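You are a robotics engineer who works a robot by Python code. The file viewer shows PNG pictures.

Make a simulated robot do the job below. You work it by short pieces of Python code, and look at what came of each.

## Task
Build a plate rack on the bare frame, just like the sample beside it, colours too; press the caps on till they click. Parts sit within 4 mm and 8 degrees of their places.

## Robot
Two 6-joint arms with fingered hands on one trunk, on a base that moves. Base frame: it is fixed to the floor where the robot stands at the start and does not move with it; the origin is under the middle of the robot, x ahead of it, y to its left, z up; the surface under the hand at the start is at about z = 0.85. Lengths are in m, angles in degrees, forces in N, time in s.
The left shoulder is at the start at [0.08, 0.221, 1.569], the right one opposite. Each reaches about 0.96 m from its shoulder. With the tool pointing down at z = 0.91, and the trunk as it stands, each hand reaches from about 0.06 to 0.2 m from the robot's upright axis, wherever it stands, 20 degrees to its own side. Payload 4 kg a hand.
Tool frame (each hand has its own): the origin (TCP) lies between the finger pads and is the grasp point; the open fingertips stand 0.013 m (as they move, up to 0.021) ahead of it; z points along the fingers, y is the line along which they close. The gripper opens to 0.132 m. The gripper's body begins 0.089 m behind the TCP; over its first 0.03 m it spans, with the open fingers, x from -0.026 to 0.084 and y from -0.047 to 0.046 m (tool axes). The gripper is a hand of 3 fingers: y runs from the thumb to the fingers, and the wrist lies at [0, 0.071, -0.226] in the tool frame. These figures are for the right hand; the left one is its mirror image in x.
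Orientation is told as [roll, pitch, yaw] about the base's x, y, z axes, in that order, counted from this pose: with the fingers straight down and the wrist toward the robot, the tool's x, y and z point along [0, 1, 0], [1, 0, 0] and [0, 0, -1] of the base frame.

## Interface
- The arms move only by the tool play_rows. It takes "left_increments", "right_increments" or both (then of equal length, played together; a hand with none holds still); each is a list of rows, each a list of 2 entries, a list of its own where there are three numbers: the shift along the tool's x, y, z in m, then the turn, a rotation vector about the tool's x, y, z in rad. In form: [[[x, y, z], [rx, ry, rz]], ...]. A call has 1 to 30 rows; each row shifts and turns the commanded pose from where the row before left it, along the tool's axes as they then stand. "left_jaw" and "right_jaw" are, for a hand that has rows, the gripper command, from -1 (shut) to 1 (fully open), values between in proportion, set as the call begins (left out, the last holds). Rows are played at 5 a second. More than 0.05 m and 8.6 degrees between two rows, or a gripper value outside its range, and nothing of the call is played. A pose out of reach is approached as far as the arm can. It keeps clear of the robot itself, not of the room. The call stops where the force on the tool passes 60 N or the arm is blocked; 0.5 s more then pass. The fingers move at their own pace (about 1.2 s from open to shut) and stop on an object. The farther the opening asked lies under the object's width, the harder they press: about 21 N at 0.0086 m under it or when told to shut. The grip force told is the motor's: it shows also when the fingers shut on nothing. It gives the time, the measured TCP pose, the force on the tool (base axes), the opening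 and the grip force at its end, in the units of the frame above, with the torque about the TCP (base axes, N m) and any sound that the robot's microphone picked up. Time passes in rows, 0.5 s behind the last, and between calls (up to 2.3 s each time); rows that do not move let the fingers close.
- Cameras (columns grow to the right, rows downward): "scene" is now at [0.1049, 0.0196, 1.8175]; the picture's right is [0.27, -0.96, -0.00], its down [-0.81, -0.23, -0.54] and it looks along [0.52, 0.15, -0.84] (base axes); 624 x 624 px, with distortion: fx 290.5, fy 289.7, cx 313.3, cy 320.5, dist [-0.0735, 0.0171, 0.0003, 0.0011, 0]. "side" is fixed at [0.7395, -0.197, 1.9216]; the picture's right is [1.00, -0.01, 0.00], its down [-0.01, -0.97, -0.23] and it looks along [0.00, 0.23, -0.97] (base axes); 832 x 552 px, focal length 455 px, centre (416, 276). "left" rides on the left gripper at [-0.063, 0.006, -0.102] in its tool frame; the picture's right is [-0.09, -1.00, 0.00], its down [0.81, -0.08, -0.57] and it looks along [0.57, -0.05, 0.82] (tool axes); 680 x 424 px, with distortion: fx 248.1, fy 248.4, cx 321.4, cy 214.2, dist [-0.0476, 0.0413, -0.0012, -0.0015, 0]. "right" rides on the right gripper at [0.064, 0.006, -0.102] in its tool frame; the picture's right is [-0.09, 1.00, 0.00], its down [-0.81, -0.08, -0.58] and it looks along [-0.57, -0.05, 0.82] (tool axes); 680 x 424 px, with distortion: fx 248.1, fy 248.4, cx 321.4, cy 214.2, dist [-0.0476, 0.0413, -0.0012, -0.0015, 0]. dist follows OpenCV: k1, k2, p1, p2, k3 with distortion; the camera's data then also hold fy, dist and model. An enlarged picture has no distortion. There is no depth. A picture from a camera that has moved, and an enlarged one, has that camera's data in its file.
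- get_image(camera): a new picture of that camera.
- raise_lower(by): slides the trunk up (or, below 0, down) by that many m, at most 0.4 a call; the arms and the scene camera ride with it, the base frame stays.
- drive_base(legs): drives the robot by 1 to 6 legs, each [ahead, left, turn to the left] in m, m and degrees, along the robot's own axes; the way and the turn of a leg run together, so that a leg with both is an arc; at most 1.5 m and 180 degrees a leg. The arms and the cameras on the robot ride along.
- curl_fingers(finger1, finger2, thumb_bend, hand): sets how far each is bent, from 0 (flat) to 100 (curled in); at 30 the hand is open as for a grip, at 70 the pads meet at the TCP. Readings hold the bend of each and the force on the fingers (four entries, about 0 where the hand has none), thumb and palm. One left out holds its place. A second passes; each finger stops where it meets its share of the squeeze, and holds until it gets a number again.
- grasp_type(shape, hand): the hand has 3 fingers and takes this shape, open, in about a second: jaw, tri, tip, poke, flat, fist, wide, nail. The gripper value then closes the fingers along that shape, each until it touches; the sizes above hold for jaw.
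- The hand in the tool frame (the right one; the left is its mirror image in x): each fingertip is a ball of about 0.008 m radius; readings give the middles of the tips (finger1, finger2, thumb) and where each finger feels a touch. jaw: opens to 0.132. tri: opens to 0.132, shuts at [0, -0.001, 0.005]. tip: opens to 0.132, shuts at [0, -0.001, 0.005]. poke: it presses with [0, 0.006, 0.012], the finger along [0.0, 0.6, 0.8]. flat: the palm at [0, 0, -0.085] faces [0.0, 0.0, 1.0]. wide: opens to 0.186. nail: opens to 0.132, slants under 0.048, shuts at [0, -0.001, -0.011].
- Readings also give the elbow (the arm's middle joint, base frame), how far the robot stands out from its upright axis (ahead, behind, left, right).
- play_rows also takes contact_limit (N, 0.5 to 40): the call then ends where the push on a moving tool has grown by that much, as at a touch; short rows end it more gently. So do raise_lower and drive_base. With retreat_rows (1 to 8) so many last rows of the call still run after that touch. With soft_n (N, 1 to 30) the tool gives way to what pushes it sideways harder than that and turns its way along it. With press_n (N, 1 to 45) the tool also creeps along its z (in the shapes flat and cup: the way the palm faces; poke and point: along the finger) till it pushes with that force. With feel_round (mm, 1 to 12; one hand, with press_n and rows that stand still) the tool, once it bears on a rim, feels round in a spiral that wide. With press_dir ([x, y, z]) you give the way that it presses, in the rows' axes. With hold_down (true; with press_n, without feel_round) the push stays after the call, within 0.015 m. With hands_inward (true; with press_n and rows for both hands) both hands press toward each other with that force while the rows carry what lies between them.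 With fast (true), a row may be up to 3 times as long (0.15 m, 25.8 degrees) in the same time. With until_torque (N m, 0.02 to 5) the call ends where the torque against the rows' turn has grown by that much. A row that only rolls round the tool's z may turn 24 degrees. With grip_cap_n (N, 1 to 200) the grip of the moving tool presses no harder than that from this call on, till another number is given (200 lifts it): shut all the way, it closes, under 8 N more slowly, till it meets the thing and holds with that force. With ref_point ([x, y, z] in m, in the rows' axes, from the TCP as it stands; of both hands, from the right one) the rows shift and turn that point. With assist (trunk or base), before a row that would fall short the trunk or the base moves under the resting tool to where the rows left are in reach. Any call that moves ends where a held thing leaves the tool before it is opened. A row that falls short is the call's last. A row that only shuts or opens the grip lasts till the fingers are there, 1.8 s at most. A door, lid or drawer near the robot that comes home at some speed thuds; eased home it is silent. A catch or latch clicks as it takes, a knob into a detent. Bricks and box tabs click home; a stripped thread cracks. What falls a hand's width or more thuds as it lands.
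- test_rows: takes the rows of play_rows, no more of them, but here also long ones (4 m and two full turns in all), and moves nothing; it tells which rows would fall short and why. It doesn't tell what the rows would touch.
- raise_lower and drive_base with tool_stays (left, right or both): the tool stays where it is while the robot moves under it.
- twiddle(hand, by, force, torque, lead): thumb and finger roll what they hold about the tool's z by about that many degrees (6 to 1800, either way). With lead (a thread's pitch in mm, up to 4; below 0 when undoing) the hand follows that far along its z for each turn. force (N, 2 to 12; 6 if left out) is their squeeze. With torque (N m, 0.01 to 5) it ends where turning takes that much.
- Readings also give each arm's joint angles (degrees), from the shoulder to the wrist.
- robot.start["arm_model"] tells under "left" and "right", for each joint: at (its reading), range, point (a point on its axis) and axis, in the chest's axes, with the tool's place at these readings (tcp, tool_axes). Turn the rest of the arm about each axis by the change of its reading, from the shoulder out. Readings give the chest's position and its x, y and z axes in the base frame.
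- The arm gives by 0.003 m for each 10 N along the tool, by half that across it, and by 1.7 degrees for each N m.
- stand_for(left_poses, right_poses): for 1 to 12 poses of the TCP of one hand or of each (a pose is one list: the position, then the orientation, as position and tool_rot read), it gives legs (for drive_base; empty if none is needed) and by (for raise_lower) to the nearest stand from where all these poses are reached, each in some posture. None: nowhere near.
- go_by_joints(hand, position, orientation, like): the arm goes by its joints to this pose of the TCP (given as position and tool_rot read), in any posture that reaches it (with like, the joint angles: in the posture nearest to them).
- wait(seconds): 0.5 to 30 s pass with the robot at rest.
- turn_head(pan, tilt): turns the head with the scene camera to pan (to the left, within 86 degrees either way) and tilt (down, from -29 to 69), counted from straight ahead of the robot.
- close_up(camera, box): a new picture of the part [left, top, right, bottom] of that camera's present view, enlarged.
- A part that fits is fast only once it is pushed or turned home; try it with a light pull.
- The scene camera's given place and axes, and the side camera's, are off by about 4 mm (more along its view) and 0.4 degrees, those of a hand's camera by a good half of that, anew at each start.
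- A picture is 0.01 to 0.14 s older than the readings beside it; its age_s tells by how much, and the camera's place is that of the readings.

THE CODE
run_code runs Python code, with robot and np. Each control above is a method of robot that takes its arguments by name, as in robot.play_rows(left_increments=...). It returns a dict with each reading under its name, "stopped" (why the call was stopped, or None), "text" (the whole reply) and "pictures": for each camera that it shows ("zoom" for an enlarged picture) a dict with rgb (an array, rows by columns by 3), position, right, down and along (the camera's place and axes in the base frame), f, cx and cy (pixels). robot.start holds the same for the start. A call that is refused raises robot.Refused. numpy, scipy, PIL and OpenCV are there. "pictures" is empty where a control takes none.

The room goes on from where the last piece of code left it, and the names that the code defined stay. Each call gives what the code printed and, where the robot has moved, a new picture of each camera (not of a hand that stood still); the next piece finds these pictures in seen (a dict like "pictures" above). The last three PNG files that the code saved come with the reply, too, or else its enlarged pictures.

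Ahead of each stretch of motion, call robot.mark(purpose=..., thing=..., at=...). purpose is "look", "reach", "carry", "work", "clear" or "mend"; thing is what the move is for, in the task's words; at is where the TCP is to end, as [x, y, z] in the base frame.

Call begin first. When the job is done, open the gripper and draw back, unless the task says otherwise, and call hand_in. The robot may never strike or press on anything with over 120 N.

Request:
begin()

```text
The code runs in /workdir/runs/start0.
time_s: 0.0
left_position: [0.7283, 0.2209, 1.0719]
left_tool_rot: [-0.1, -28.5, 0.1]
left_ft_force: [0.9, 0.0, -0.5]
left_moment: [0.0, 0.01, -0.04]
left_grip_width: 0.1317
left_finger_force: 0.0
left_shape: jaw
left_bend: [30.0, 30.0, 30.0]
left_finger forces: [0.1, 0.0, 0.0, 0.1, 0.1, 0.0]
left_fingertips: [[-0.0118, 0.0739, 0.0048], [0.0122, 0.0738, 0.005], [0.0001, -0.0748, 0.0049]]
left_joint angles: [0.0, 36.6, 0.0, 62.4, 0.0, -110.2, 0.0]
left_elbow: [0.3336, 0.2212, 1.2915]
right_position: [0.6737, -0.1171, 1.0693]
right_tool_rot: [0.1, 0.1, 0.0]
right_ft_force: [-0.9, -0.4, -0.3]
right_moment: [0.0, 0.01, -0.01]
right_grip_width: 0.1322
right_finger_force: 0.1
right_shape: jaw
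right_bend: [30.0, 30.0, 30.0]
right_finger forces: [0.0, 0.1, 0.0, 0.0, 0.0, 0.0]
right_fingertips: [[0.0116, 0.0743, 0.0048], [-0.0115, 0.074, 0.0046], [-0.0002, -0.075, 0.0039]]
right_joint angles: [-9.0, 60.5, 0.0, 15.5, 6.4, -115.4, 9.6]
right_elbow: [0.4229, -0.1672, 1.4182]
trunk travel left (down, up): [-0.822, 0.018]
robot x, y, heading: [-0.0003, 0.001, 0.2]
stands out: [0.807, 0.29, 0.293, 0.302]
chest position: [0.0059, 0.0006, 1.5694]
chest axes: [[1.0, 0.0, -0.0039], [0.0, 1.0, -0.0003], [0.0039, 0.0003, 1.0]]
head pan, tilt: [15.7, 57.3]
at 0 s; pictures: scene, right, left, side
```

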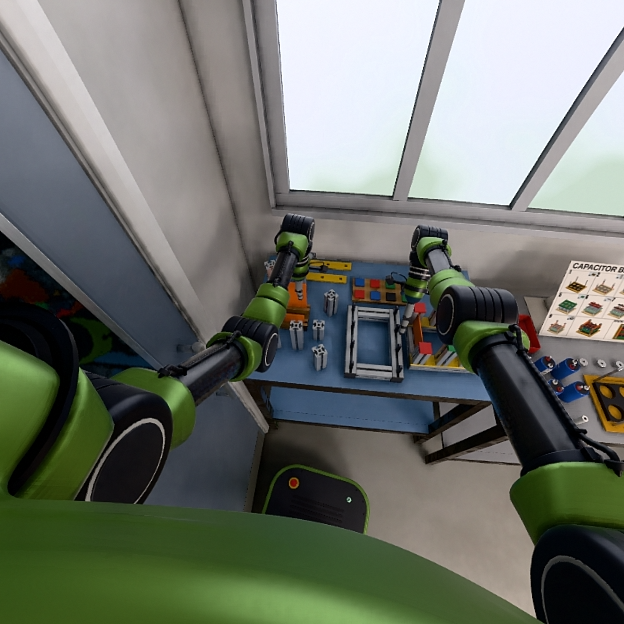

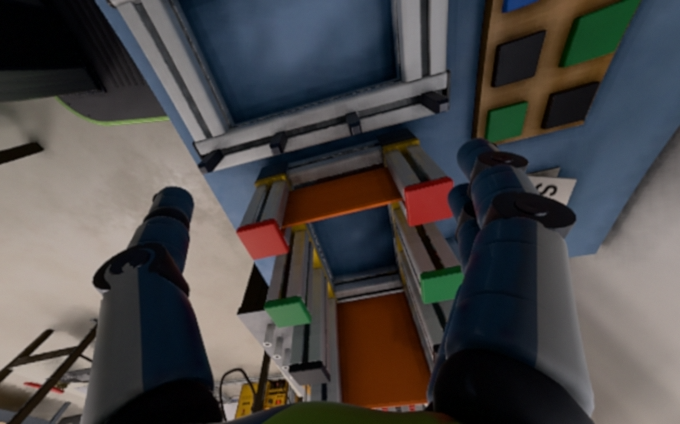

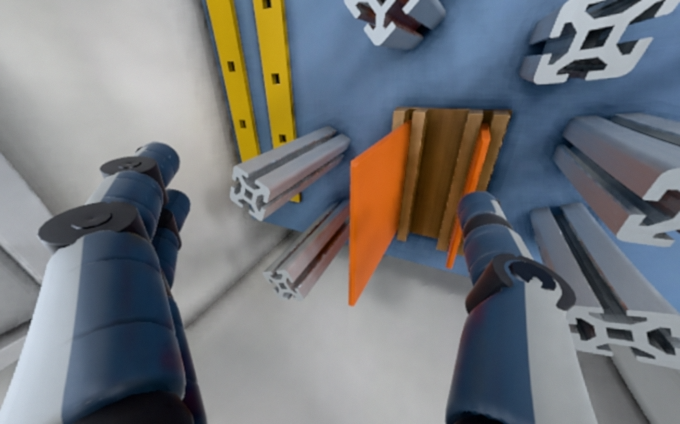

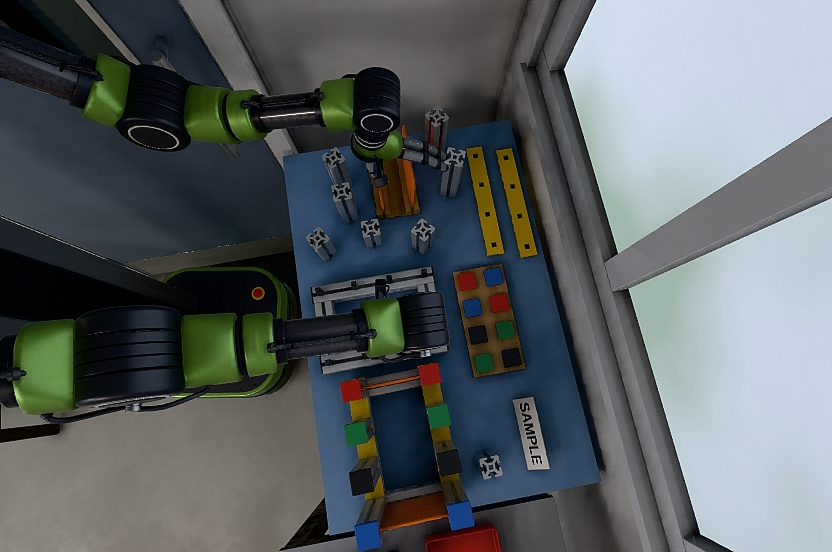

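```python
from PIL import Image
import json
print(robot.start.keys())
print(robot.start['arm_model'])
for k,p in robot.start['pictures'].items():
    print(k,{a:(b if a!='rgb' else b.shape) for a,b in p.items()})
r=robot.close_up(camera='side',box=[300,340,520,552])
r2=robot.close_up(camera='side',box=[290,90,560,290])
r3=robot.close_up(camera='side',box=[290,240,560,400])
```

```text
dict_keys(['stopped', 'text', 'time_s', 'left_position', 'left_tool_rot', 'left_ft_force', 'left_moment', 'left_grip_width', 'left_finger_force', 'left_shape', 'left_bend', 'left_finger forces', 'left_fingertips', 'left_joint angles', 'left_elbow', 'right_position', 'right_tool_rot', 'right_ft_force', 'right_moment', 'right_grip_width', 'right_finger_force', 'right_shape', 'right_bend', 'right_finger forces', 'right_fingertips', 'right_joint angles', 'right_elbow', 'trunk travel left (down, up)', 'robot x, y, heading', 'stands out', 'chest position', 'chest axes', 'head pan, tilt', 'pictures', 'arm_model'])
{'left': {'at': [0.0, 36.57, 0.0, 62.43, 0.0, -110.19, 0.0], 'range': [[-107.0, 107.0], [-66.0, 124.0], [0.0, 0.0], [2.0, 147.0], [-164.0, 164.0], [-115.0, 115.0], [-172.0, 172.0]], 'point': [[0.0734, 0.2203, 0.1041], [0.0738, 0.2203, 0.0005], [0.1412, 0.2204, -0.0896], [0.3288, 0.2204, -0.277], [0.4429, 0.2204, -0.2969], [0.6725, 0.2204, -0.2596], [0.6592, 0.2204, -0.3283]], 'axis': [[-0.0039, -0.0003, 1.0], [0.0, -1.0, -0.0003], [0.0, 0.0, 0.0], [0.0, -1.0, -0.0003], [-0.9871, 0.0, -0.1604], [0.0, -1.0, -0.0004], [0.1901, -0.0004, 0.9818]], 'slides': [False, False, False, False, False, False, False], 'tcp': [0.7202, 0.2205, -0.4912], 'tool_axes': [[0.0, 1.0, 0.0004], [0.8743, -0.0002, 0.4854], [0.4854, 0.0003, -0.8743]]}, 'right': {'at': [-8.98, 60.51, 0.0, 15.46, 6.35, -115.36, 9.65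], 'range': [[-107.0, 107.0], [-66.0, 124.0], [0.0, 0.0], [2.0, 147.0], [-164.0, 164.0], [-115.0, 115.0], [-172.0, 172.0]], 'point': [[0.0734, -0.2214, 0.104], [0.0738, -0.2213, 0.0004], [0.1707, -0.206, -0.0546], [0.4153, -0.1674, -0.1498], [0.5113, -0.1523, -0.2128], [0.7344, -0.117, -0.2683], [0.6897, -0.117, -0.3222]], 'axis': [[0.0039, 0.0003, -1.0], [0.1561, -0.9877, 0.0003], [0.0, 0.0, 0.0], [0.1561, -0.9877, 0.0003], [0.9592, 0.1515, -0.2387], [0.129, -0.9858, -0.1072], [-0.6382, 0.0002, -0.7699]], 'slides': [False, False, False, False, False, False, False], 'tcp': [0.665, -0.117, -0.4944], 'tool_axes': [[0.0, 1.0, 0.0002], [1.0, 0.0, 0.006], [0.006, 0.0002, -1.0]]}}
scene {'position': array([0.1049, 0.0196, 1.8175]), 'right': array([ 2.705e-01, -9.627e-01, -8.000e-04]), 'down': array([-0.8122, -0.2277, -0.5371]), 'along': array([ 0.5169,  0.1459, -0.8435]), 'f': 290.5, 'cx': 313.3, 'cy': 320.5, 'fy': 289.7, 'dist': array([-0.0735,  0.0171,  0.0003,  0.0011,  0.    ]), 'model': 'radial', 'age_s': 0.086, 'rgb': (624, 624, 3)}
right {'position': array([ 0.6785, -0.0527,  1.1719]), 'right': array([ 0.9958, -0.0915, -0.0017]), 'down': array([-0.074 , -0.8147,  0.5752]), 'along': array([-0.0541, -0.5727, -0.818 ]), 'f': 248.1, 'cx': 321.4, 'cy': 214.2, 'fy': 248.4, 'dist': array([-0.0476,  0.0413, -0.0012, -0.0015,  0.    ]), 'model': 'radial', 'age_s': 0.067, 'rgb': (424, 680, 3)}
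left {'position': array([0.6862, 0.157 , 1.1653]), 'right': array([-0.8741, -0.0931, -0.4767]), 'down': array([-0.3417,  0.8155,  0.4671]), 'along': array([ 0.3452,  0.5712, -0.7447]), 'f': 248.1, 'cx': 321.4, 'cy': 214.2, 'fy': 248.4, 'dist': array([-0.0476,  0.0413, -0.0012, -0.0015,  0.    ]), 'model': 'radial', 'age_s': 0.071, 'rgb': (424, 680, 3)}
side {'position': array([ 0.7395, -0.197 ,  1.9216]), 'right': array([ 0.9999, -0.0136,  0.    ]), 'down': array([-0.0132, -0.9735, -0.2283]), 'along': array([ 0.0031,  0.2282, -0.9736]), 'f': 455.1, 'cx': 416.0, 'cy': 276.0, 'age_s': 0.069, 'rgb': (552, 832, 3)}
at 0 s; pictures: 002_zoom.png, 003_zoom.png, 004_zoom.png
```

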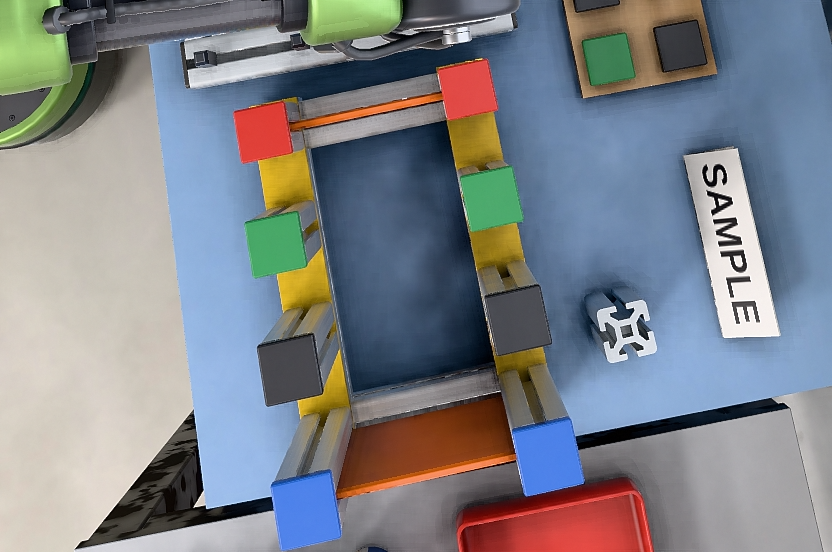

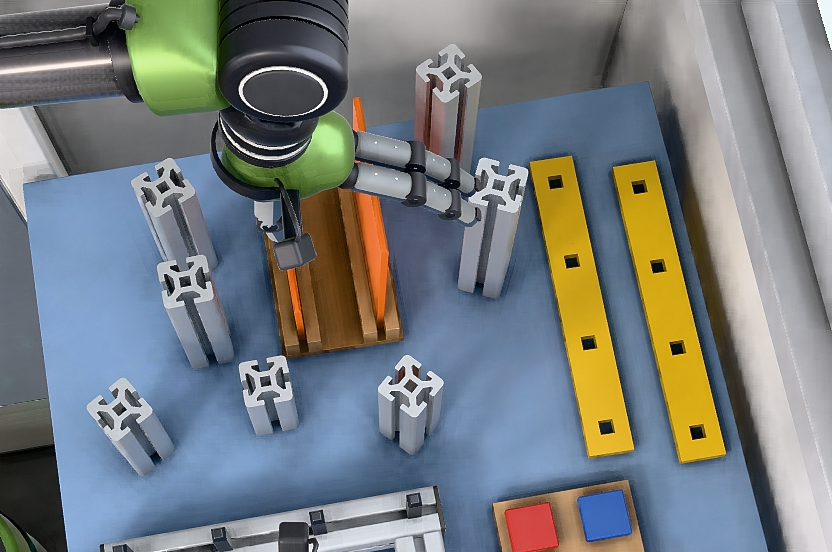

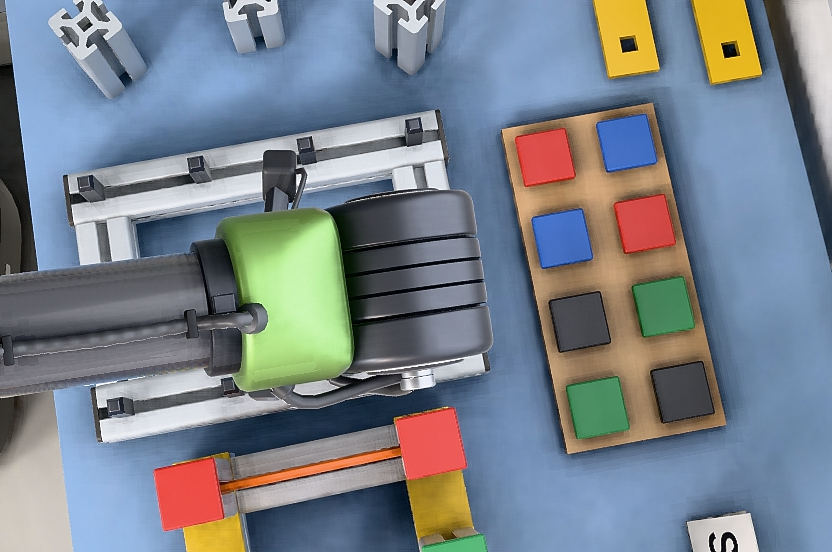

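```python
r=robot.close_up(camera='scene',box=[250,240,370,390])
r2=robot.close_up(camera='scene',box=[335,265,475,395])
r3=robot.close_up(camera='right',box=[180,60,520,424])
```

```text
at 0 s; pictures: 005_zoom.png, 006_zoom.png, 007_zoom.png
```

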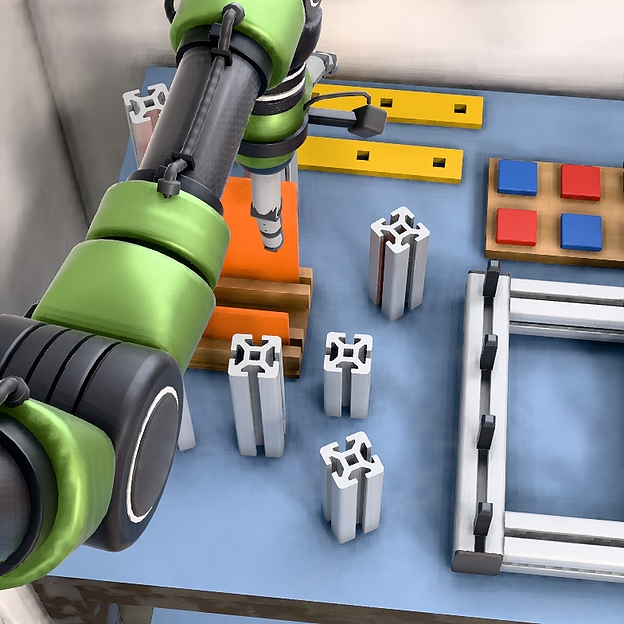

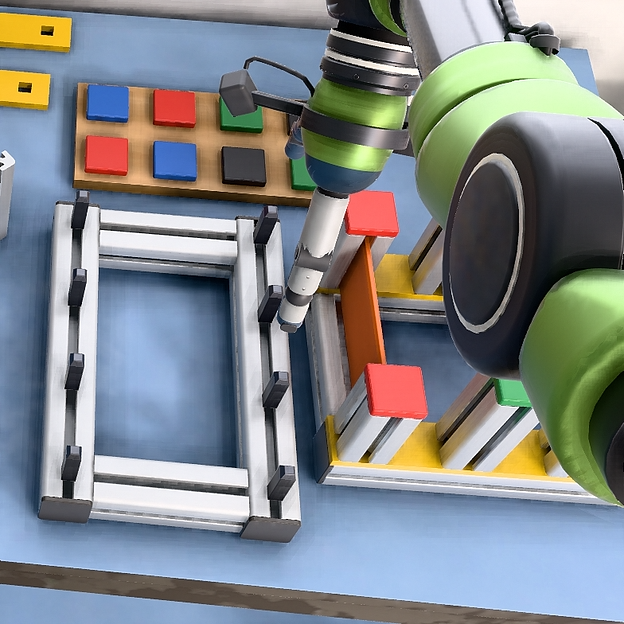

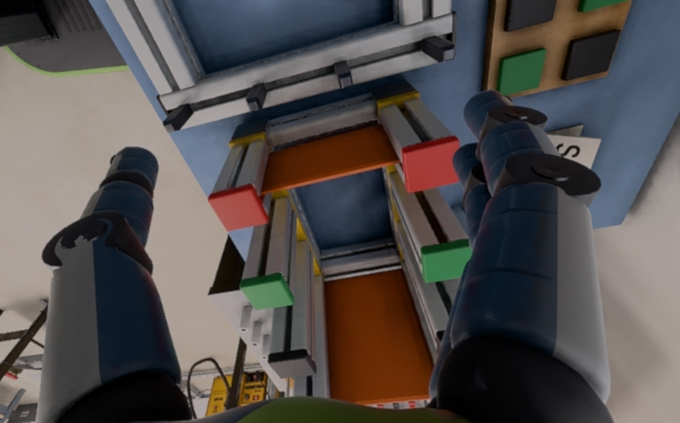

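```python
import cv2
from scipy.spatial.transform import Rotation as Rot
from scipy.optimize import least_squares
np.set_printoptions(precision=4,suppress=True,linewidth=150)
def camR(p): return np.array([p['right'],p['down'],p['along']]).T
def Kof(p): return np.array([[p['f'],0,p['cx']],[0,p.get('fy',p['f']),p['cy']],[0,0,1.]])
def ray(p,u,v):
    if p.get('dist') is not None:
        x=cv2.undistortPointsIter(np.array([[[u,v]]],float),Kof(p),np.array(p['dist'],float),None,None,(3,50,1e-9))[0,0]
    else:
        x=[(u-p['cx'])/p['f'],(v-p['cy'])/p.get('fy',p['f'])]
    d=camR(p)@np.array([x[0],x[1],1.]); return np.array(p['position'],float),d/np.linalg.norm(d)
def proj(p,P):
    P=np.atleast_2d(np.array(P,float)); c=(P-p['position'])@camR(p)
    d=np.array(p['dist'],float) if p.get('dist') is not None else np.zeros(5)
    o=cv2.projectPoints(c.reshape(-1,1,3),np.zeros(3),np.zeros(3),Kof(p),d)[0][:,0]
    return o
def onz(p,u,v,z):
    o,d=ray(p,u,v); return o+d*(z-o[2])/d[2]
def tri(*obs):
    A=np.zeros((3,3));b=np.zeros(3);rs=[]
    for p,u,v in obs:
        o,d=ray(p,u,v);M=np.eye(3)-np.outer(d,d);A+=M;b+=M@o;rs.append((o,M))
    X=np.linalg.solve(A,b); return X,[round(float(np.linalg.norm(M@(X-o))),4) for o,M in rs]
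Z={}
def zoom(name,cam,box):
    r=robot.close_up(camera=cam,box=box); Z[name]=r['pictures']['zoom']; return Z[name]
a=zoom('sd_posts1','side',[295,135,445,275]); print({k:v for k,v in a.items() if k!='rgb'},a['rgb'].shape)
a=zoom('sd_posts2','side',[405,95,555,270]); print({k:v for k,v in a.items() if k!='rgb'},a['rgb'].shape)
a=zoom('sc_posts','scene',[270,275,374,379]); print({k:v for k,v in a.items() if k!='rgb'},a['rgb'].shape)
```

```text
{'position': array([ 0.7395, -0.197 ,  1.9216]), 'right': array([ 0.9999, -0.0136,  0.    ]), 'down': array([-0.0132, -0.9735, -0.2283]), 'along': array([ 0.0031,  0.2282, -0.9736]), 'f': 1794.4, 'cx': 597.4, 'cy': 555.9, 'age_s': 0.069} (552, 832, 3)
{'position': array([ 0.7395, -0.197 ,  1.9216]), 'right': array([ 0.9999, -0.0136,  0.    ]), 'down': array([-0.0132, -0.9735, -0.2283]), 'along': array([ 0.0031,  0.2282, -0.9736]), 'f': 1435.5, 'cx': 214.1, 'cy': 570.9, 'age_s': 0.069} (552, 832, 3)
{'position': array([0.1049, 0.0196, 1.8175]), 'right': array([ 0.2705, -0.9627, -0.0008]), 'down': array([-0.8122, -0.2277, -0.5371]), 'along': array([ 0.5169,  0.1459, -0.8435]), 'f': 1729.0, 'cx': 260.0, 'cy': 272.6, 'age_s': 0.086} (624, 624, 3)
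at 0 s; pictures: 008_zoom.png, 009_zoom.png, 010_zoom.png
```

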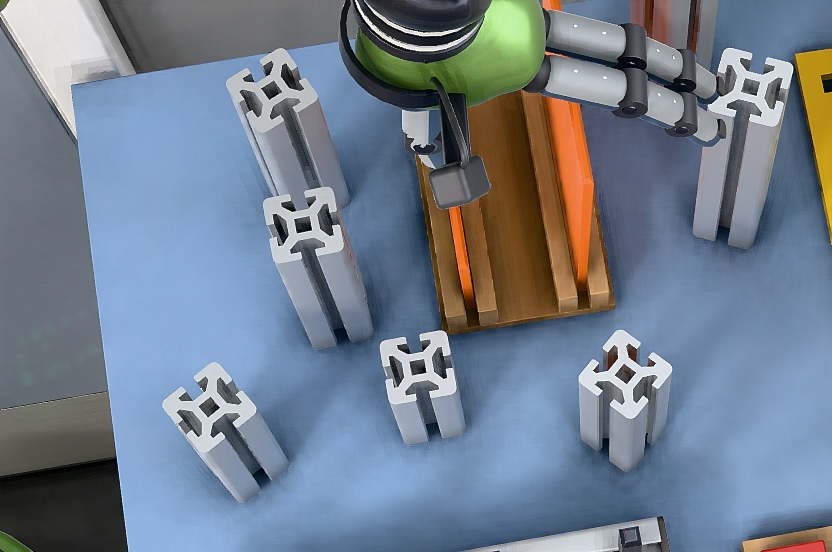

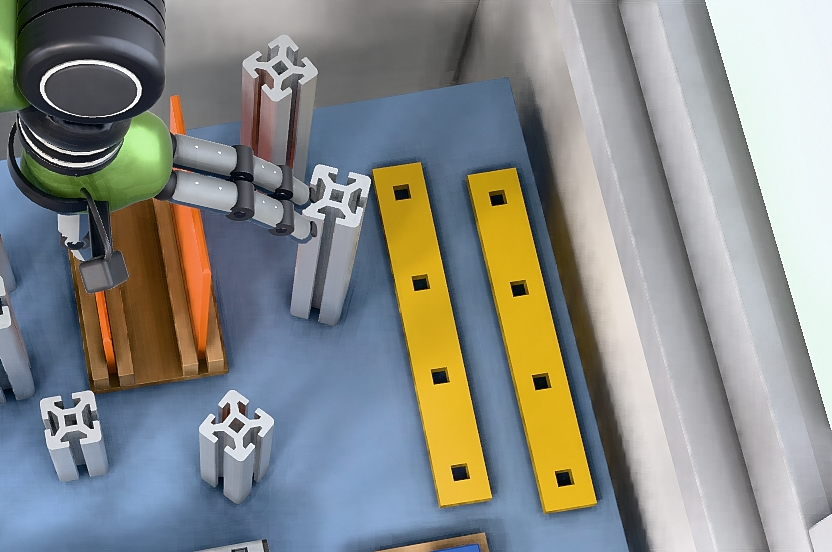

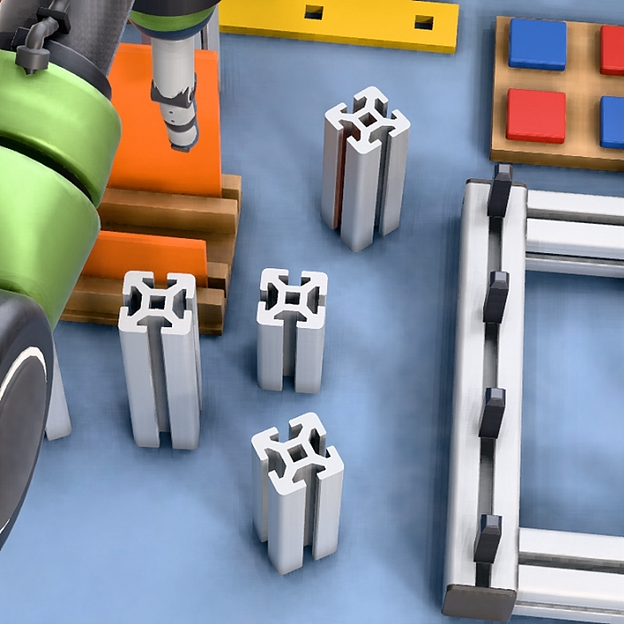

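```python
s1,s2,sc=Z['sd_posts1'],Z['sd_posts2'],Z['sc_posts']
for n,a,b in [('A',(209,406),(297,453)),('B',(418,367),(292,297)),('C',(625,374),(367,119)),('D',(303,223),(157,301))]:
    print(n,tri((s1,*a),(sc,*b)))
print('hole',tri((s2,460,472),(sc,424,22)),tri((s2,440,376),(sc,314,12)))
print('bottom A',tri((s1,243,502),(sc,283,574)))
print('bottom C',tri((s1,626,471),(sc,357,251)))
a=zoom('sd_frame','side',[300,255,460,385])
a=zoom('sc_frame','scene',[335,295,415,390])
a=zoom('sd_samp','side',[325,355,515,552])
```

```text
A (array([0.5246, 0.1179, 0.9563]), [0.0011, 0.0011])
B (array([0.6394, 0.1506, 0.9266]), [0.0003, 0.0003])
C (array([0.7597, 0.1346, 0.9572]), [0.0002, 0.0002])
D (array([0.5803, 0.2148, 0.9869]), [0.0007, 0.0007])
hole (array([0.9348, 0.1295, 0.8549]), [0.0002, 0.0002]) (array([0.9234, 0.2091, 0.8538]), [0.0003, 0.0003])
bottom A (array([0.5153, 0.1138, 0.7957]), [0.0079, 0.0079])
bottom C (array([0.7641, 0.1294, 0.7962]), [0.0061, 0.0061])
at 0 s; pictures: 011_zoom.png, 012_zoom.png, 013_zoom.png
```

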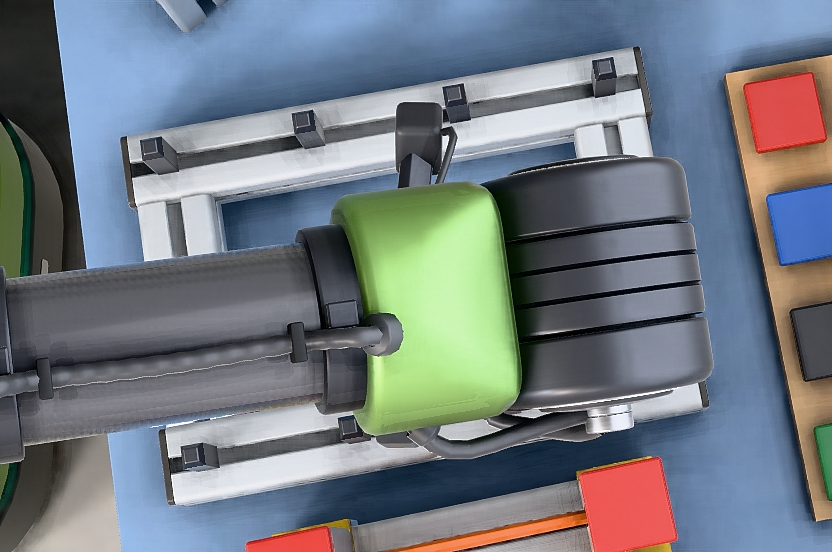

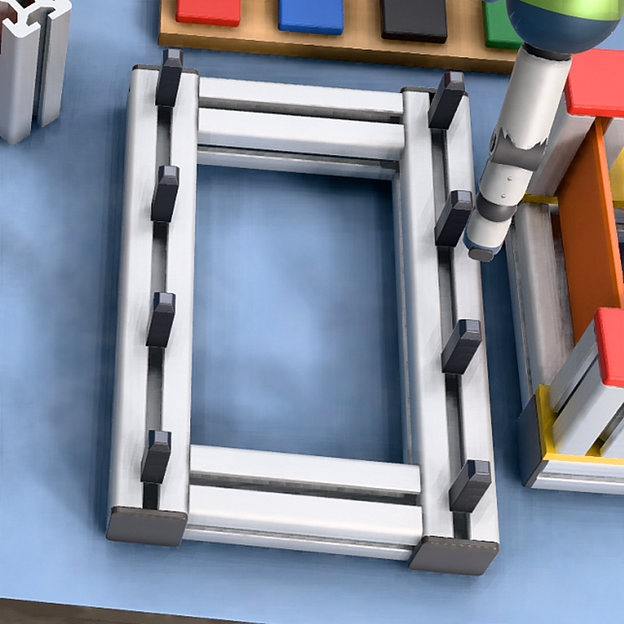

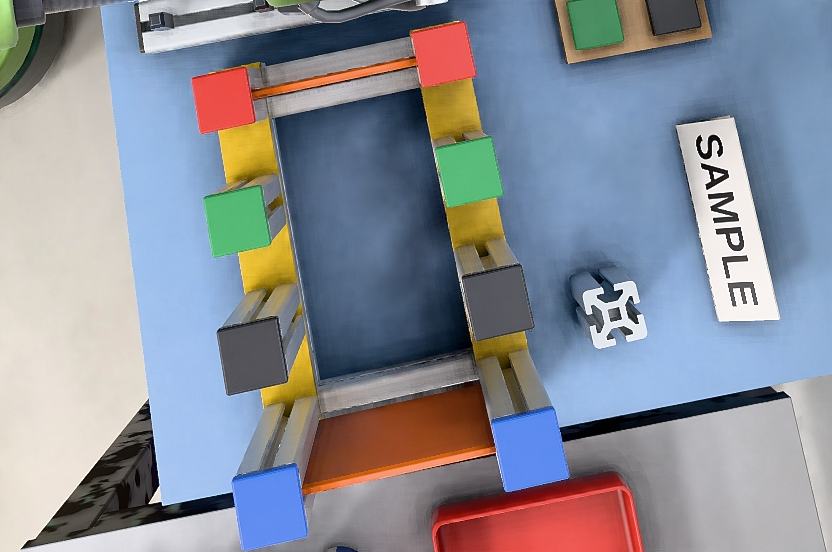

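```python
sf,cf=Z['sd_frame'],Z['sc_frame']
for n,a,b in [('L1',(152,148),(159,436)),('L2',(303,123),(165,299)),('L3',(454,96),(168,173)),('L4',(604,69),(172,55)),('R1',(192,456),(478,467)),('R2',(347,427),(469,326))]:
    print(n,tri((sf,*a),(cf,*b)))
a=zoom('sd_caps','side',[440,255,540,385])
a=zoom('sc_caps','scene',[345,260,425,340])
a=zoom('sc_samp','scene',[395,290,475,380])
```

```text
L1 (array([0.5247, 0.0057, 0.9334]), [0.0004, 0.0004])
L2 (array([0.6033, 0.0183, 0.9335]), [0.0001, 0.0001])
L3 (array([0.6823, 0.0322, 0.9325]), [0.0003, 0.0003])
L4 (array([0.7614, 0.0458, 0.9337]), [0.0006, 0.0006])
R1 (array([ 0.5507, -0.1527,  0.935 ]), [0.0004, 0.0004])
R2 (array([ 0.6287, -0.1391,  0.9369]), [0.0, 0.0])
at 0 s; pictures: 014_zoom.png, 015_zoom.png, 016_zoom.png
```

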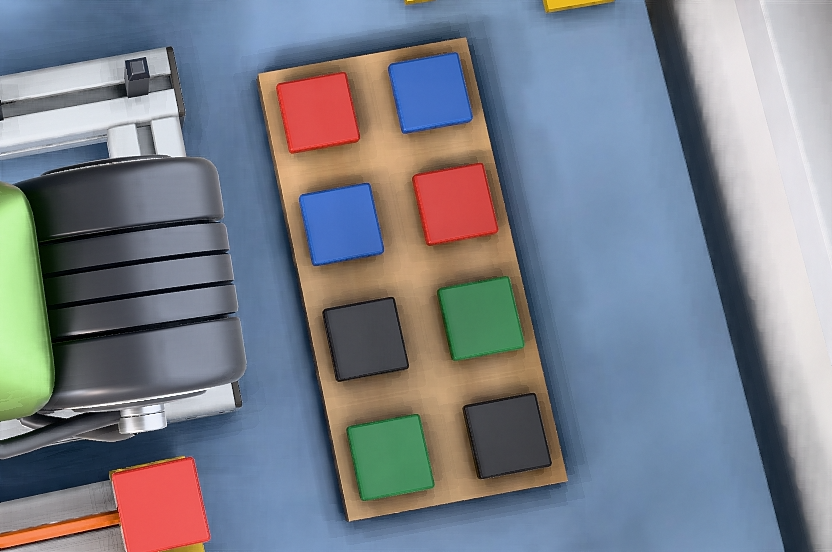

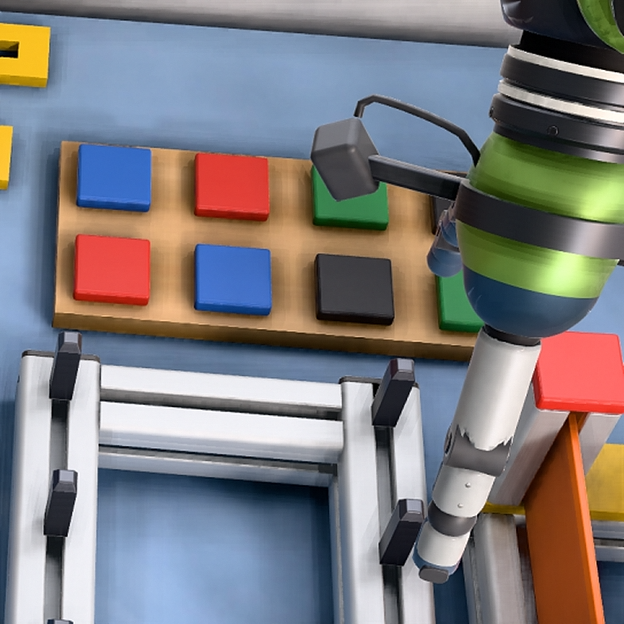

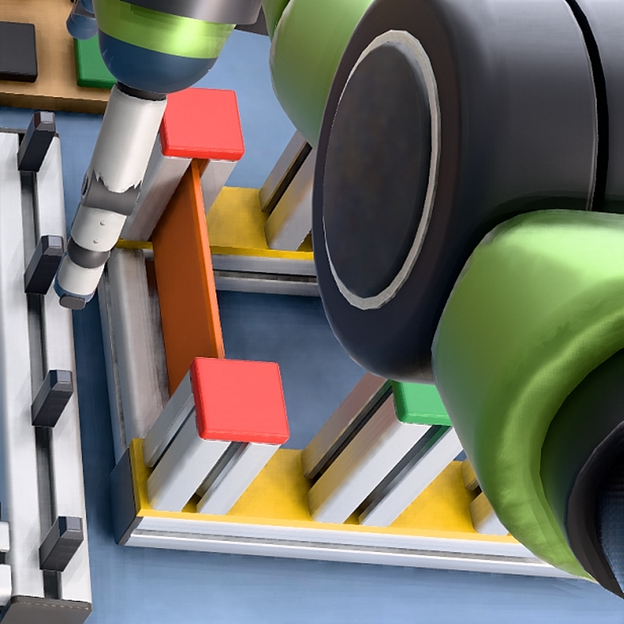

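```python
sd,scp=Z['sd_caps'],Z['sc_caps']
def ctr(*p): return np.mean(np.array(p,float),0)
print('red1',tri((sd,318,111),(scp,112,266)))
print('blue1',tri((sd,430,91),(scp,114,175)))
print('blue2',tri((sd,342,223),(scp,233,276)))
print('red2',tri((sd,455,203),(scp,232,183)))
print('black1',tri((sd,366,338),(scp,354,286)))
print('board corner',tri((sd,258,73),(scp,54,313)),tri((sd,467,38),(scp,62,141)))
ss,cs=Z['sd_samp'],Z['sc_samp']
print('sample red',tri((ss,223,99),(cs,240,398)),tri((ss,444,54),(cs,201,122)))
# heights of the sample by ray: assume spacing 0.08 along the rail
for n,uv,z in [('red',(223,99),0.984),('green',(237,219),1.014),('black',(252,355),1.044),('blue',(270,507),1.074),('red',(444,54),0.984),('green',(469,171),1.014),('black',(498,302),1.044),('blue',(532,450),1.074)]:
    print(n,onz(ss,*uv,z))
print('H',onz(ss,615,314,0.927))
print('E',onz(s1,272,90,0.987),'F',onz(s2,337,196,1.017),'G',onz(s2,280,68,1.017))
L0=robot.start['pictures']['left']
print('F',tri((s2,337,196),(L0,248,192)),'G',tri((s2,280,68),(L0,285,285)),'E',tri((s1,272,90),(L0,620,335)),'B',tri((s1,418,367),(L0,595,38)))
AM=robot.start['arm_model']
def fk(hand,q):
    m=AM[hand]; R=np.eye(3); t=np.zeros(3); pts=[]
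    for i in range(7):
        a=np.array(m['axis'][i]); p=np.array(m['point'][i])
        pts.append(R@p+t)
        if np.linalg.norm(a)<0.5: continue
        Ri=Rot.from_rotvec(a/np.linalg.norm(a)*np.radians(q[i]-m['at'][i])).as_matrix()
        t=R@(p-Ri@p)+t; R=R@Ri
    return R@np.array(m['tcp'])+t, R@np.array(m['tool_axes']).T, np.array(pts)
R0=np.array([[0,1,0],[1,0,0],[0,0,-1.]]).T
def RPY(r,p,y): return Rot.from_euler('xyz',[r,p,y],degrees=True).as_matrix()@R0
def toRPY(R): return Rot.from_matrix(R@R0.T).as_euler('xyz',degrees=True)
print(fk('left',AM['left']['at'])[1],RPY(-0.1,-28.5,0.1))
def ik(hand,P,R,chest,q0=None,head=0):
    m=AM[hand]; lo=np.array(m['range'])[:,0].copy(); hi=np.array(m['range'])[:,1].copy(); idx=[0,1,3,4,5,6]
    Rh=Rot.from_euler('z',head,degrees=True).as_matrix()
    Pc=Rh.T@(np.array(P)-chest); Rc=Rh.T@R
    def f(x):
        q=np.zeros(7); q[idx]=x; p,r,_=fk(hand,q)
        return np.r_[(p-Pc),0.2*Rot.from_matrix(r@Rc.T).as_rotvec()]
    q0=np.array(m['at'] if q0 is None else q0,float)
    s=least_squares(f,np.clip(q0[idx],lo[idx]+.1,hi[idx]-.1),bounds=(lo[idx],hi[idx]),x_scale=50)
    q=np.zeros(7); q[idx]=s.x
    return q,float(np.linalg.norm(s.fun)),float(np.min(np.minimum(q-lo,hi-q)[idx]))
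```

```text
red1 (array([0.8633, 0.0355, 0.8693]), [0.0, 0.0])
blue1 (array([0.9265, 0.0463, 0.8686]), [0.0, 0.0])
blue2 (array([ 0.874 , -0.0279,  0.8695]), [0.0001, 0.0001])
red2 (array([ 0.9367, -0.0174,  0.8704]), [0.0003, 0.0003])
black1 (array([ 0.8843, -0.0911,  0.8699]), [0.0, 0.0])
board corner (array([0.8312, 0.0598, 0.8601]), [0.0002, 0.0002]) (array([0.9508, 0.0792, 0.8595]), [0.0003, 0.0003])
sample red (array([ 0.6099, -0.2113,  0.9888]), [0.0013, 0.0013]) (array([ 0.7675, -0.1818,  0.9873]), [0.0009, 0.0009])
red [ 0.6097 -0.2101  0.984 ]
green [ 0.6248 -0.2886  1.014 ]
black [ 0.6395 -0.3683  1.044 ]
blue [ 0.6549 -0.4476  1.074 ]
red [ 0.7679 -0.1809  0.984 ]
green [ 0.7824 -0.2596  1.014 ]
black [ 0.7977 -0.3387  1.044 ]
blue [ 0.8138 -0.4184  1.074 ]
H [ 0.8905 -0.367   0.927 ]
E [0.5608 0.2971 0.987 ] F [0.8307 0.2793 1.017 ] G [0.7938 0.3786 1.017 ]
F (array([0.8307, 0.2776, 1.0186]), [0.0008, 0.0008]) G (array([0.792 , 0.3817, 1.0152]), [0.0025, 0.0025]) E (array([0.5642, 0.2829, 1.0088]), [0.0026, 0.0026]) B (array([0.6394, 0.1441, 0.9486]), [0.0024, 0.0024])
[[ 0.      0.8743  0.4854]
 [ 1.     -0.0002  0.0003]
 [ 0.0004  0.4854 -0.8743]] [[-0.0009  0.8788  0.4772]
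 [ 1.      0.0015 -0.0009]
 [-0.0015  0.4772 -0.8788]]
at 0 s; pictures: none, as the robot has not moved
```

```python
ex=np.array([np.cos(np.radians(9.6)),np.sin(np.radians(9.6)),0]); ey=np.array([-ex[1],ex[0],0]); ez=np.array([0,0,1.])
ptsL={'strip1':(0.917,0.25,0.86),'strip2':(0.99,0.245,0.86),'A':(0.525,0.118,0.93),'G':(0.79,0.38,1.0),'E':(0.56,0.297,0.97),'L1':(0.525,0.006,0.96),'L4h':(0.761,0.046,1.12),'R1':(0.551,-0.153,0.96),'R4h':(0.787,-0.112,1.12),'Rmid':(0.669,-0.132,0.9)}
ptsR={'H':(0.89,-0.367,0.91),'Hh':(0.89,-0.367,1.12),'cap':(0.9265,0.046,0.87),'cap2':(0.957,-0.144,0.87),'L1':(0.525,0.006,0.98),'R1':(0.551,-0.153,0.98),'L4h':(0.761,0.046,1.1),'R4h':(0.787,-0.112,1.1)}
def bestik(hand,P,R,chest,head=0):
    best=None
    for j5 in (0,-70,70):
        for j7 in (-90,90):
            q,e,m=ik(hand,P,R,chest,[0,20,0,70,j5,-70,j7],head)
            sc_=(e>1e-4,-m if e<=1e-4 else e)
            if best is None or sc_<best[0]: best=(sc_,q,e,m)
    return best[1:]
import time; t=time.time()
for bx,cz in [(0.0,1.35),(0.12,1.4),(0.12,1.25)]:
    chest=np.array([0.006+bx,0,cz]); print('base',bx,'chest',cz)
    for hand,pts in (('left',ptsL),('right',ptsR)):
        for yaw in (9.6,99.6,-80.4):
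            out=[]
            for n,P in pts.items():
                q,e,m=ik(hand,P,RPY(0,0,yaw),chest,[0,20,0,70,0,-70,0])
                out.append(f"{n}:{'X%.0f'%(e*1000) if e>1e-4 else '%.0f'%m}")
            print(hand,yaw,' '.join(out))
print(time.time()-t)
```

```text
base 0.0 chest 1.35
left 9.6 strip1:X149 strip2:X199 A:X140 G:X56 E:X168 L1:X131 L4h:X44 R1:X30 R4h:X78 Rmid:X35
left 99.6 strip1:X106 strip2:X158 A:8 G:X16 E:X25 L1:12 L4h:16 R1:26 R4h:X15 Rmid:41
left -80.4 strip1:X116 strip2:X168 A:X64 G:X11 E:X27 L1:X96 L4h:X9 R1:X27 R4h:X67 Rmid:X31
right 9.6 H:X128 Hh:X110 cap:X181 cap2:X176 L1:X163 R1:X173 L4h:X55 R4h:X51
right 99.6 H:X75 Hh:X53 cap:X149 cap2:X136 L1:X64 R1:X29 L4h:X19 R4h:15
right -80.4 H:X104 Hh:X83 cap:X139 cap2:X142 L1:2 R1:X35 L4h:10 R4h:14
base 0.12 chest 1.4
left 9.6 strip1:X84 strip2:X130 A:X115 G:X20 E:X148 L1:X108 L4h:X166 R1:X67 R4h:X13 Rmid:X9
left 99.6 strip1:X40 strip2:X87 A:12 G:3 E:X31 L1:18 L4h:5 R1:25 R4h:20 Rmid:38
left -80.4 strip1:X50 strip2:X98 A:X64 G:9 E:X21 L1:X102 L4h:X89 R1:X109 R4h:X2 Rmid:X10
right 9.6 H:X62 Hh:X37 cap:X117 cap2:X109 L1:X140 R1:X152 L4h:X61 R4h:X86
right 99.6 H:X8 Hh:19 cap:X86 cap2:X68 L1:X78 R1:X34 L4h:X41 R4h:X21
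right -80.4 H:X39 Hh:X10 cap:X71 cap2:X73 L1:6 R1:X29 L4h:6 R4h:X17
base 0.12 chest 1.25
left 9.6 strip1:X54 strip2:X101 A:X176 G:X98 E:X210 L1:X167 L4h:X201 R1:X121 R4h:X59 Rmid:X48
left 99.6 strip1:X7 strip2:X53 A:X29 G:X40 E:X87 L1:X16 L4h:X25 R1:8 R4h:9 Rmid:19
left -80.4 strip1:X18 strip2:X65 A:X123 G:X17 E:X79 L1:X160 L4h:X120 R1:X170 R4h:X36 Rmid:X49
right 9.6 H:X38 Hh:X74 cap:X89 cap2:X81 L1:X201 R1:X214 L4h:X123 R4h:X242
right 99.6 H:24 Hh:10 cap:X55 cap2:X36 L1:X130 R1:X90 L4h:X81 R4h:X61
right -80.4 H:X14 Hh:X13 cap:X39 cap2:X42 L1:X43 R1:X85 L4h:X20 R4h:X57
18.012173175811768
at 0 s; pictures: none, as the robot has not moved
```

```python
def unit(v): v=np.array(v,float); return v/np.linalg.norm(v)
def rot(a,deg): return Rot.from_rotvec(unit(a)*np.radians(deg)).as_matrix()
for h in ('left','right'):
    p,r,pts=fk(h,[0,0,0,0,0,0,0]); print(h,p,'\n',r,'\n',pts, r.T@(pts[5]-p))
a=zoom('z1','side',[462,222,545,277])
a=zoom('z2','side',[352,212,444,282])
a=zoom('z3','scene',[340,295,392,347])
```

```text
left [ 0.1684  0.2206 -0.9344] 
 [[ 0.0001  0.7635  0.6458]
 [ 1.     -0.0003  0.0001]
 [ 0.0003  0.6458 -0.7635]] 
 [[ 0.0734  0.2203  0.1041]
 [ 0.0738  0.2203  0.0005]
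 [ 0.0742  0.2204 -0.112 ]
 [ 0.1133  0.2204 -0.3743]
 [ 0.0758  0.2205 -0.4839]
 [ 0.0767  0.2205 -0.7165]
 [ 0.077   0.2205 -0.7865]] [-0.      0.0707 -0.2256]
right [ 0.1683 -0.2211 -0.9346] 
 [[ 0.0001  0.7636  0.6457]
 [ 1.     -0.0002  0.0001]
 [ 0.0002  0.6457 -0.7636]] 
 [[ 0.0734 -0.2214  0.104 ]
 [ 0.0738 -0.2213  0.0004]
 [ 0.0742 -0.2213 -0.1121]
 [ 0.1133 -0.2212 -0.3745]
 [ 0.0757 -0.2212 -0.484 ]
 [ 0.0766 -0.2211 -0.7166]
 [ 0.0769 -0.2211 -0.7866]] [ 0.      0.0708 -0.2257]
at 0 s; pictures: 017_zoom.png, 018_zoom.png, 019_zoom.png
```

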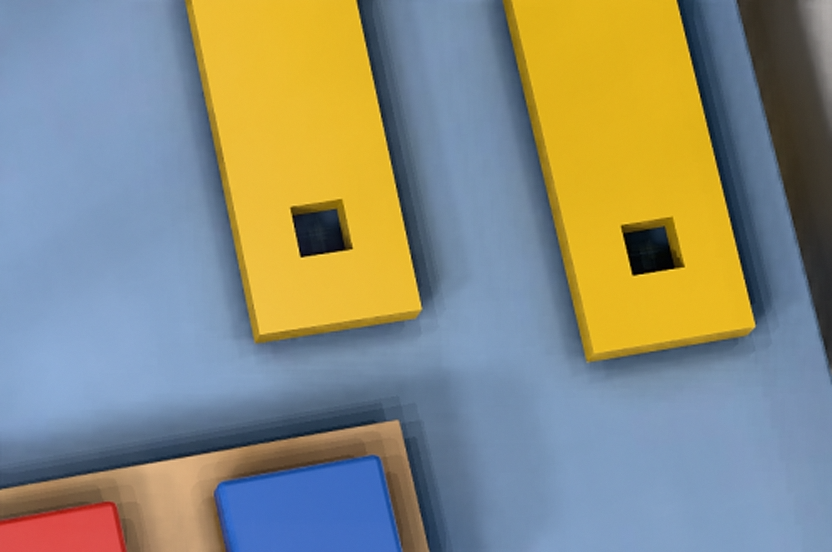

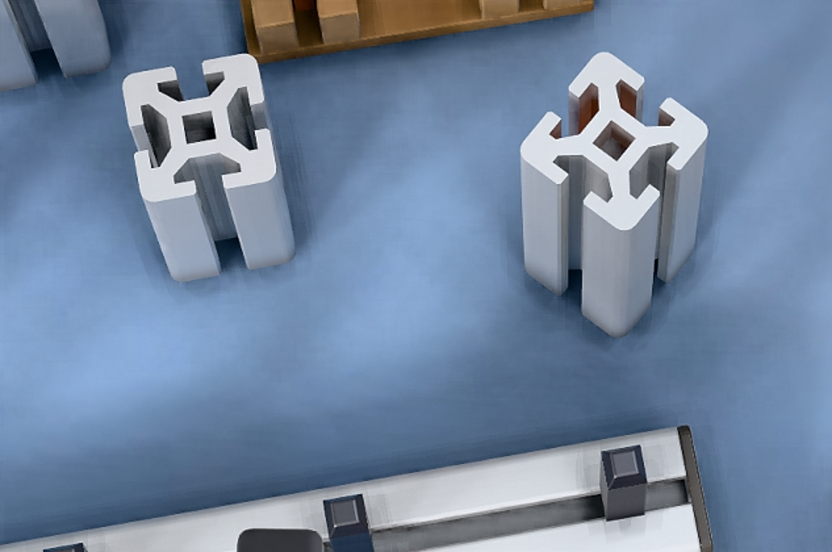

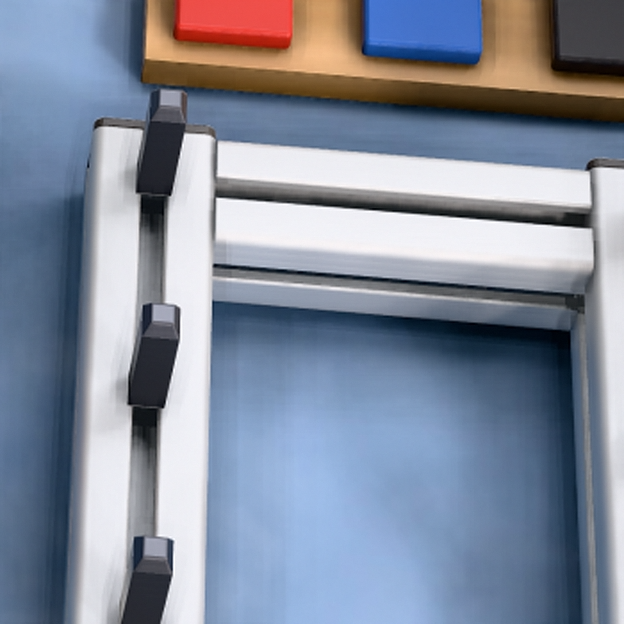

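```python
# analytic IK
QZ={h:fk(h,[0]*7) for h in ('left','right')}
def axes0(h):
    m=AM[h]; R=np.eye(3); out=[]
    for i in range(7):
        a=np.array(m['axis'][i]); out.append(R@a)
        if np.linalg.norm(a)>0.5: R=R@rot(a,-m['at'][i])
    return np.array(out)
AX0={h:axes0(h) for h in ('left','right')}
print(AX0)
print('strip1',[onz(s2,*uv,0.855) for uv in [(402,192),(420,283),(440,376),(460,472)]])
print('strip2',[onz(s2,*uv,0.855) for uv in [(498,198),(518,289),(541,382),(564,478)]])
print('strip1 corners',[onz(s2,*uv,0.855) for uv in [(373,169),(421,162),(492,498),(440,503)]])
S0=robot.start['pictures']['side']; C0=robot.start['pictures']['scene']
print('table',[onz(S0,*uv,0.847) for uv in [(284,156),(511,121),(599,484),(328,533)]])
print('base',[onz(S0,*uv,0.3) for uv in [(290,285),(297,330),(290,370)]],[onz(C0,*uv,0.3) for uv in [(295,462),(330,470),(360,482)]])
print('door handle',tri((S0,161,47),(C0,196,347)))
a=zoom('z1','scene',[170,200,420,450])
a=zoom('z2','side',[150,0,600,300])
a=zoom('z3','left',[220,60,560,330])
```

```text
{'left': array([[-0.0039, -0.0003,  1.    ],
       [ 0.    , -1.    , -0.0003],
       [ 0.    ,  0.    ,  0.    ],
       [ 0.    , -1.    , -0.0003],
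       [-0.004 , -0.0003,  1.    ],
       [-0.0001, -1.    , -0.0003],
       [-0.004 , -0.0003,  1.    ]]), 'right': array([[ 0.0039,  0.0003, -1.    ],
       [ 0.    , -1.    , -0.0003],
       [ 0.    ,  0.    ,  0.    ],
       [ 0.    , -1.    , -0.0003],
       [ 0.0038,  0.0003, -1.    ],
       [-0.0001, -1.    , -0.0003],
       [ 0.0038,  0.0003, -1.    ]])}
strip1 [array([0.9   , 0.3675, 0.855 ]), array([0.911 , 0.2875, 0.855 ]), array([0.9231, 0.2084, 0.855 ]), array([0.9347, 0.1292, 0.855 ])]
strip2 [array([0.9778, 0.3611, 0.855 ]), array([0.9891, 0.2813, 0.855 ]), array([1.0024, 0.2023, 0.855 ]), array([1.015 , 0.1232, 0.855 ])]
strip1 corners [array([0.8772, 0.3884, 0.855 ]), array([0.9167, 0.3941, 0.855 ]), array([0.9583, 0.1079, 0.855 ]), array([0.9179, 0.1044, 0.855 ])]
table [array([0.406 , 0.3781, 0.847 ]), array([0.999, 0.471, 0.847]), array([ 1.1374, -0.4185,  0.847 ]), array([ 0.5468, -0.5078,  0.847 ])]
base [array([0.2852, 0.1557, 0.3   ]), array([ 0.3183, -0.0086,  0.3   ]), array([ 0.3003, -0.1479,  0.3   ])] [array([0.236 , 0.1491, 0.3   ]), array([ 0.2472, -0.0207,  0.3   ]), array([ 0.2341, -0.1678,  0.3   ])]
door handle (array([0.3154, 0.3535, 1.2583]), [0.0079, 0.0079])
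at 0 s; pictures: 020_zoom.png, 021_zoom.png, 022_zoom.png
```

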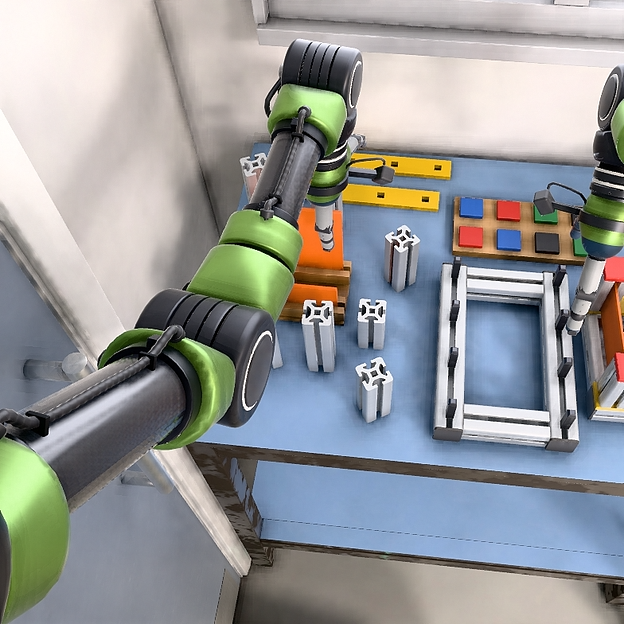

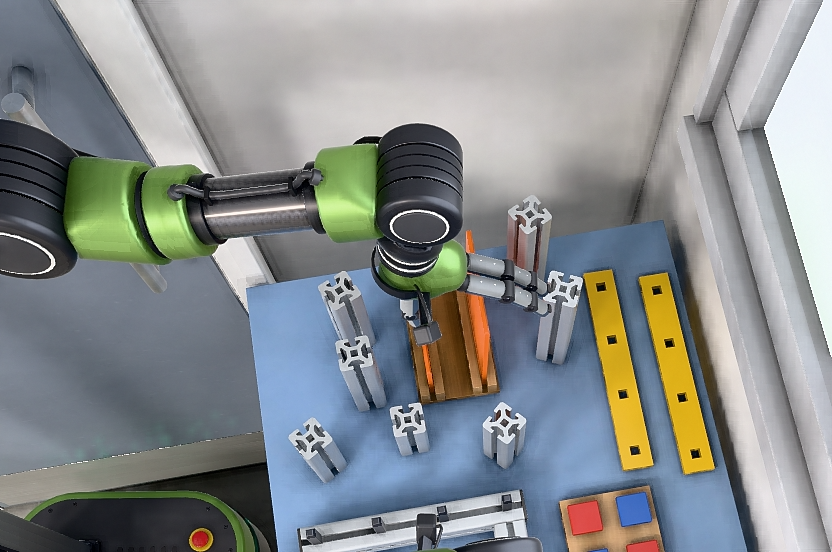

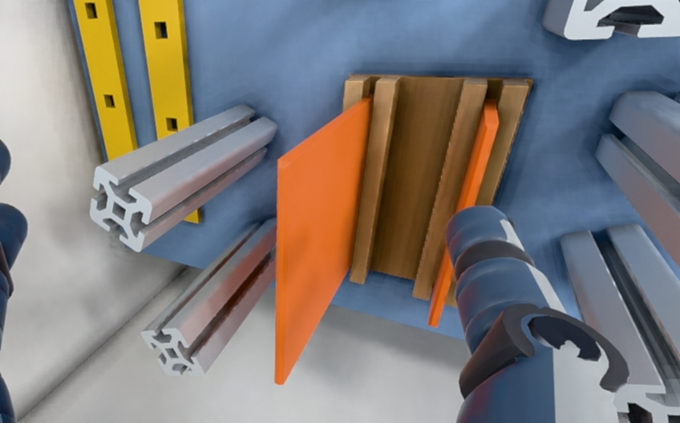

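```python
z1,z2,z3=Z['z1'],Z['z2'],Z['z3']
print('handle top',tri((z1,72,367),(z2,14,103)),'low',tri((z1,163,487),(z2,160,286)),'foot',tri((z1,27,370),(z2,22,72)))
print('floor line',onz(z2,30,497,0),onz(z2,266,462,0),onz(z1,243,578,0))
for p,uvs in ((z2,[(697,0),(632,222)]),(z1,[(155,0),(228,235)])):
    print([ (onz(p,*uv,1.0)-p['position'])[:2] for uv in uvs],p['position'])
def lineint(p1,uv1,p2,uv2):
    o1,d1=ray(p1,*uv1);o2,d2=ray(p2,*uv2); s=np.linalg.solve(np.c_[d1[:2],-d2[:2]],o2[:2]-o1[:2]); return o1[:2]+s[0]*d1[:2]
print('corner',lineint(z2,(697,0),z1,(155,0)))
print('sill',tri((z2,683,116),(z1,258,27)),tri((z2,678,135),(z1,260,42)))
# plates
print('big plate near top',tri((z3,283,160),(s1,588,181)),'far top',tri((z3,280,383),(s2,175,97)))
print('big plate near top (scene)',tri((z3,283,160),(sc,218,48)),tri((s1,588,181),(sc,218,48)))
print('small near top',tri((z3,491,104),(sc,207,285)),tri((z3,493,125),(sc,206,240)))
a=zoom('z4','side',[355,120,450,225])
a=zoom('z5','scene',[270,270,322,330])
```

```text
handle top (array([0.3101, 0.3436, 1.2602]), [0.0006, 0.0006]) low (array([0.3107, 0.3443, 0.9153]), [0.0002, 0.0002]) foot (array([0.3025, 0.3918, 1.243 ]), [0.0005, 0.0005])
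floor line [-0.3447  0.2945  0.    ] [0.209 0.373 0.   ] [0.3635 0.3898 0.    ]
[array([0.2832, 0.8996]), array([0.1806, 0.5743])] [ 0.7395 -0.197   1.9216]
[array([1.0494, 0.6991]), array([0.5589, 0.358 ])] [0.1049 0.0196 1.8175]
corner [0.9942 0.612 ]
sill (array([0.9546, 0.4182, 1.1396]), [0.001, 0.001]) (array([0.9557, 0.4181, 1.1107]), [0.0022, 0.0022])
big plate near top (array([0.7399, 0.2274, 1.0058]), [0.0023, 0.0023]) far top (array([0.7159, 0.3594, 1.015 ]), [0.0038, 0.0038])
big plate near top (scene) (array([0.7349, 0.2207, 1.0234]), [0.0032, 0.0032]) (array([0.7402, 0.2244, 1.019 ]), [0.0005, 0.0005])
small near top (array([0.6585, 0.2087, 0.8843]), [0.0022, 0.0022]) (array([0.6588, 0.2084, 0.9358]), [0.0018, 0.0018])
at 0 s; pictures: 023_zoom.png, 024_zoom.png
```

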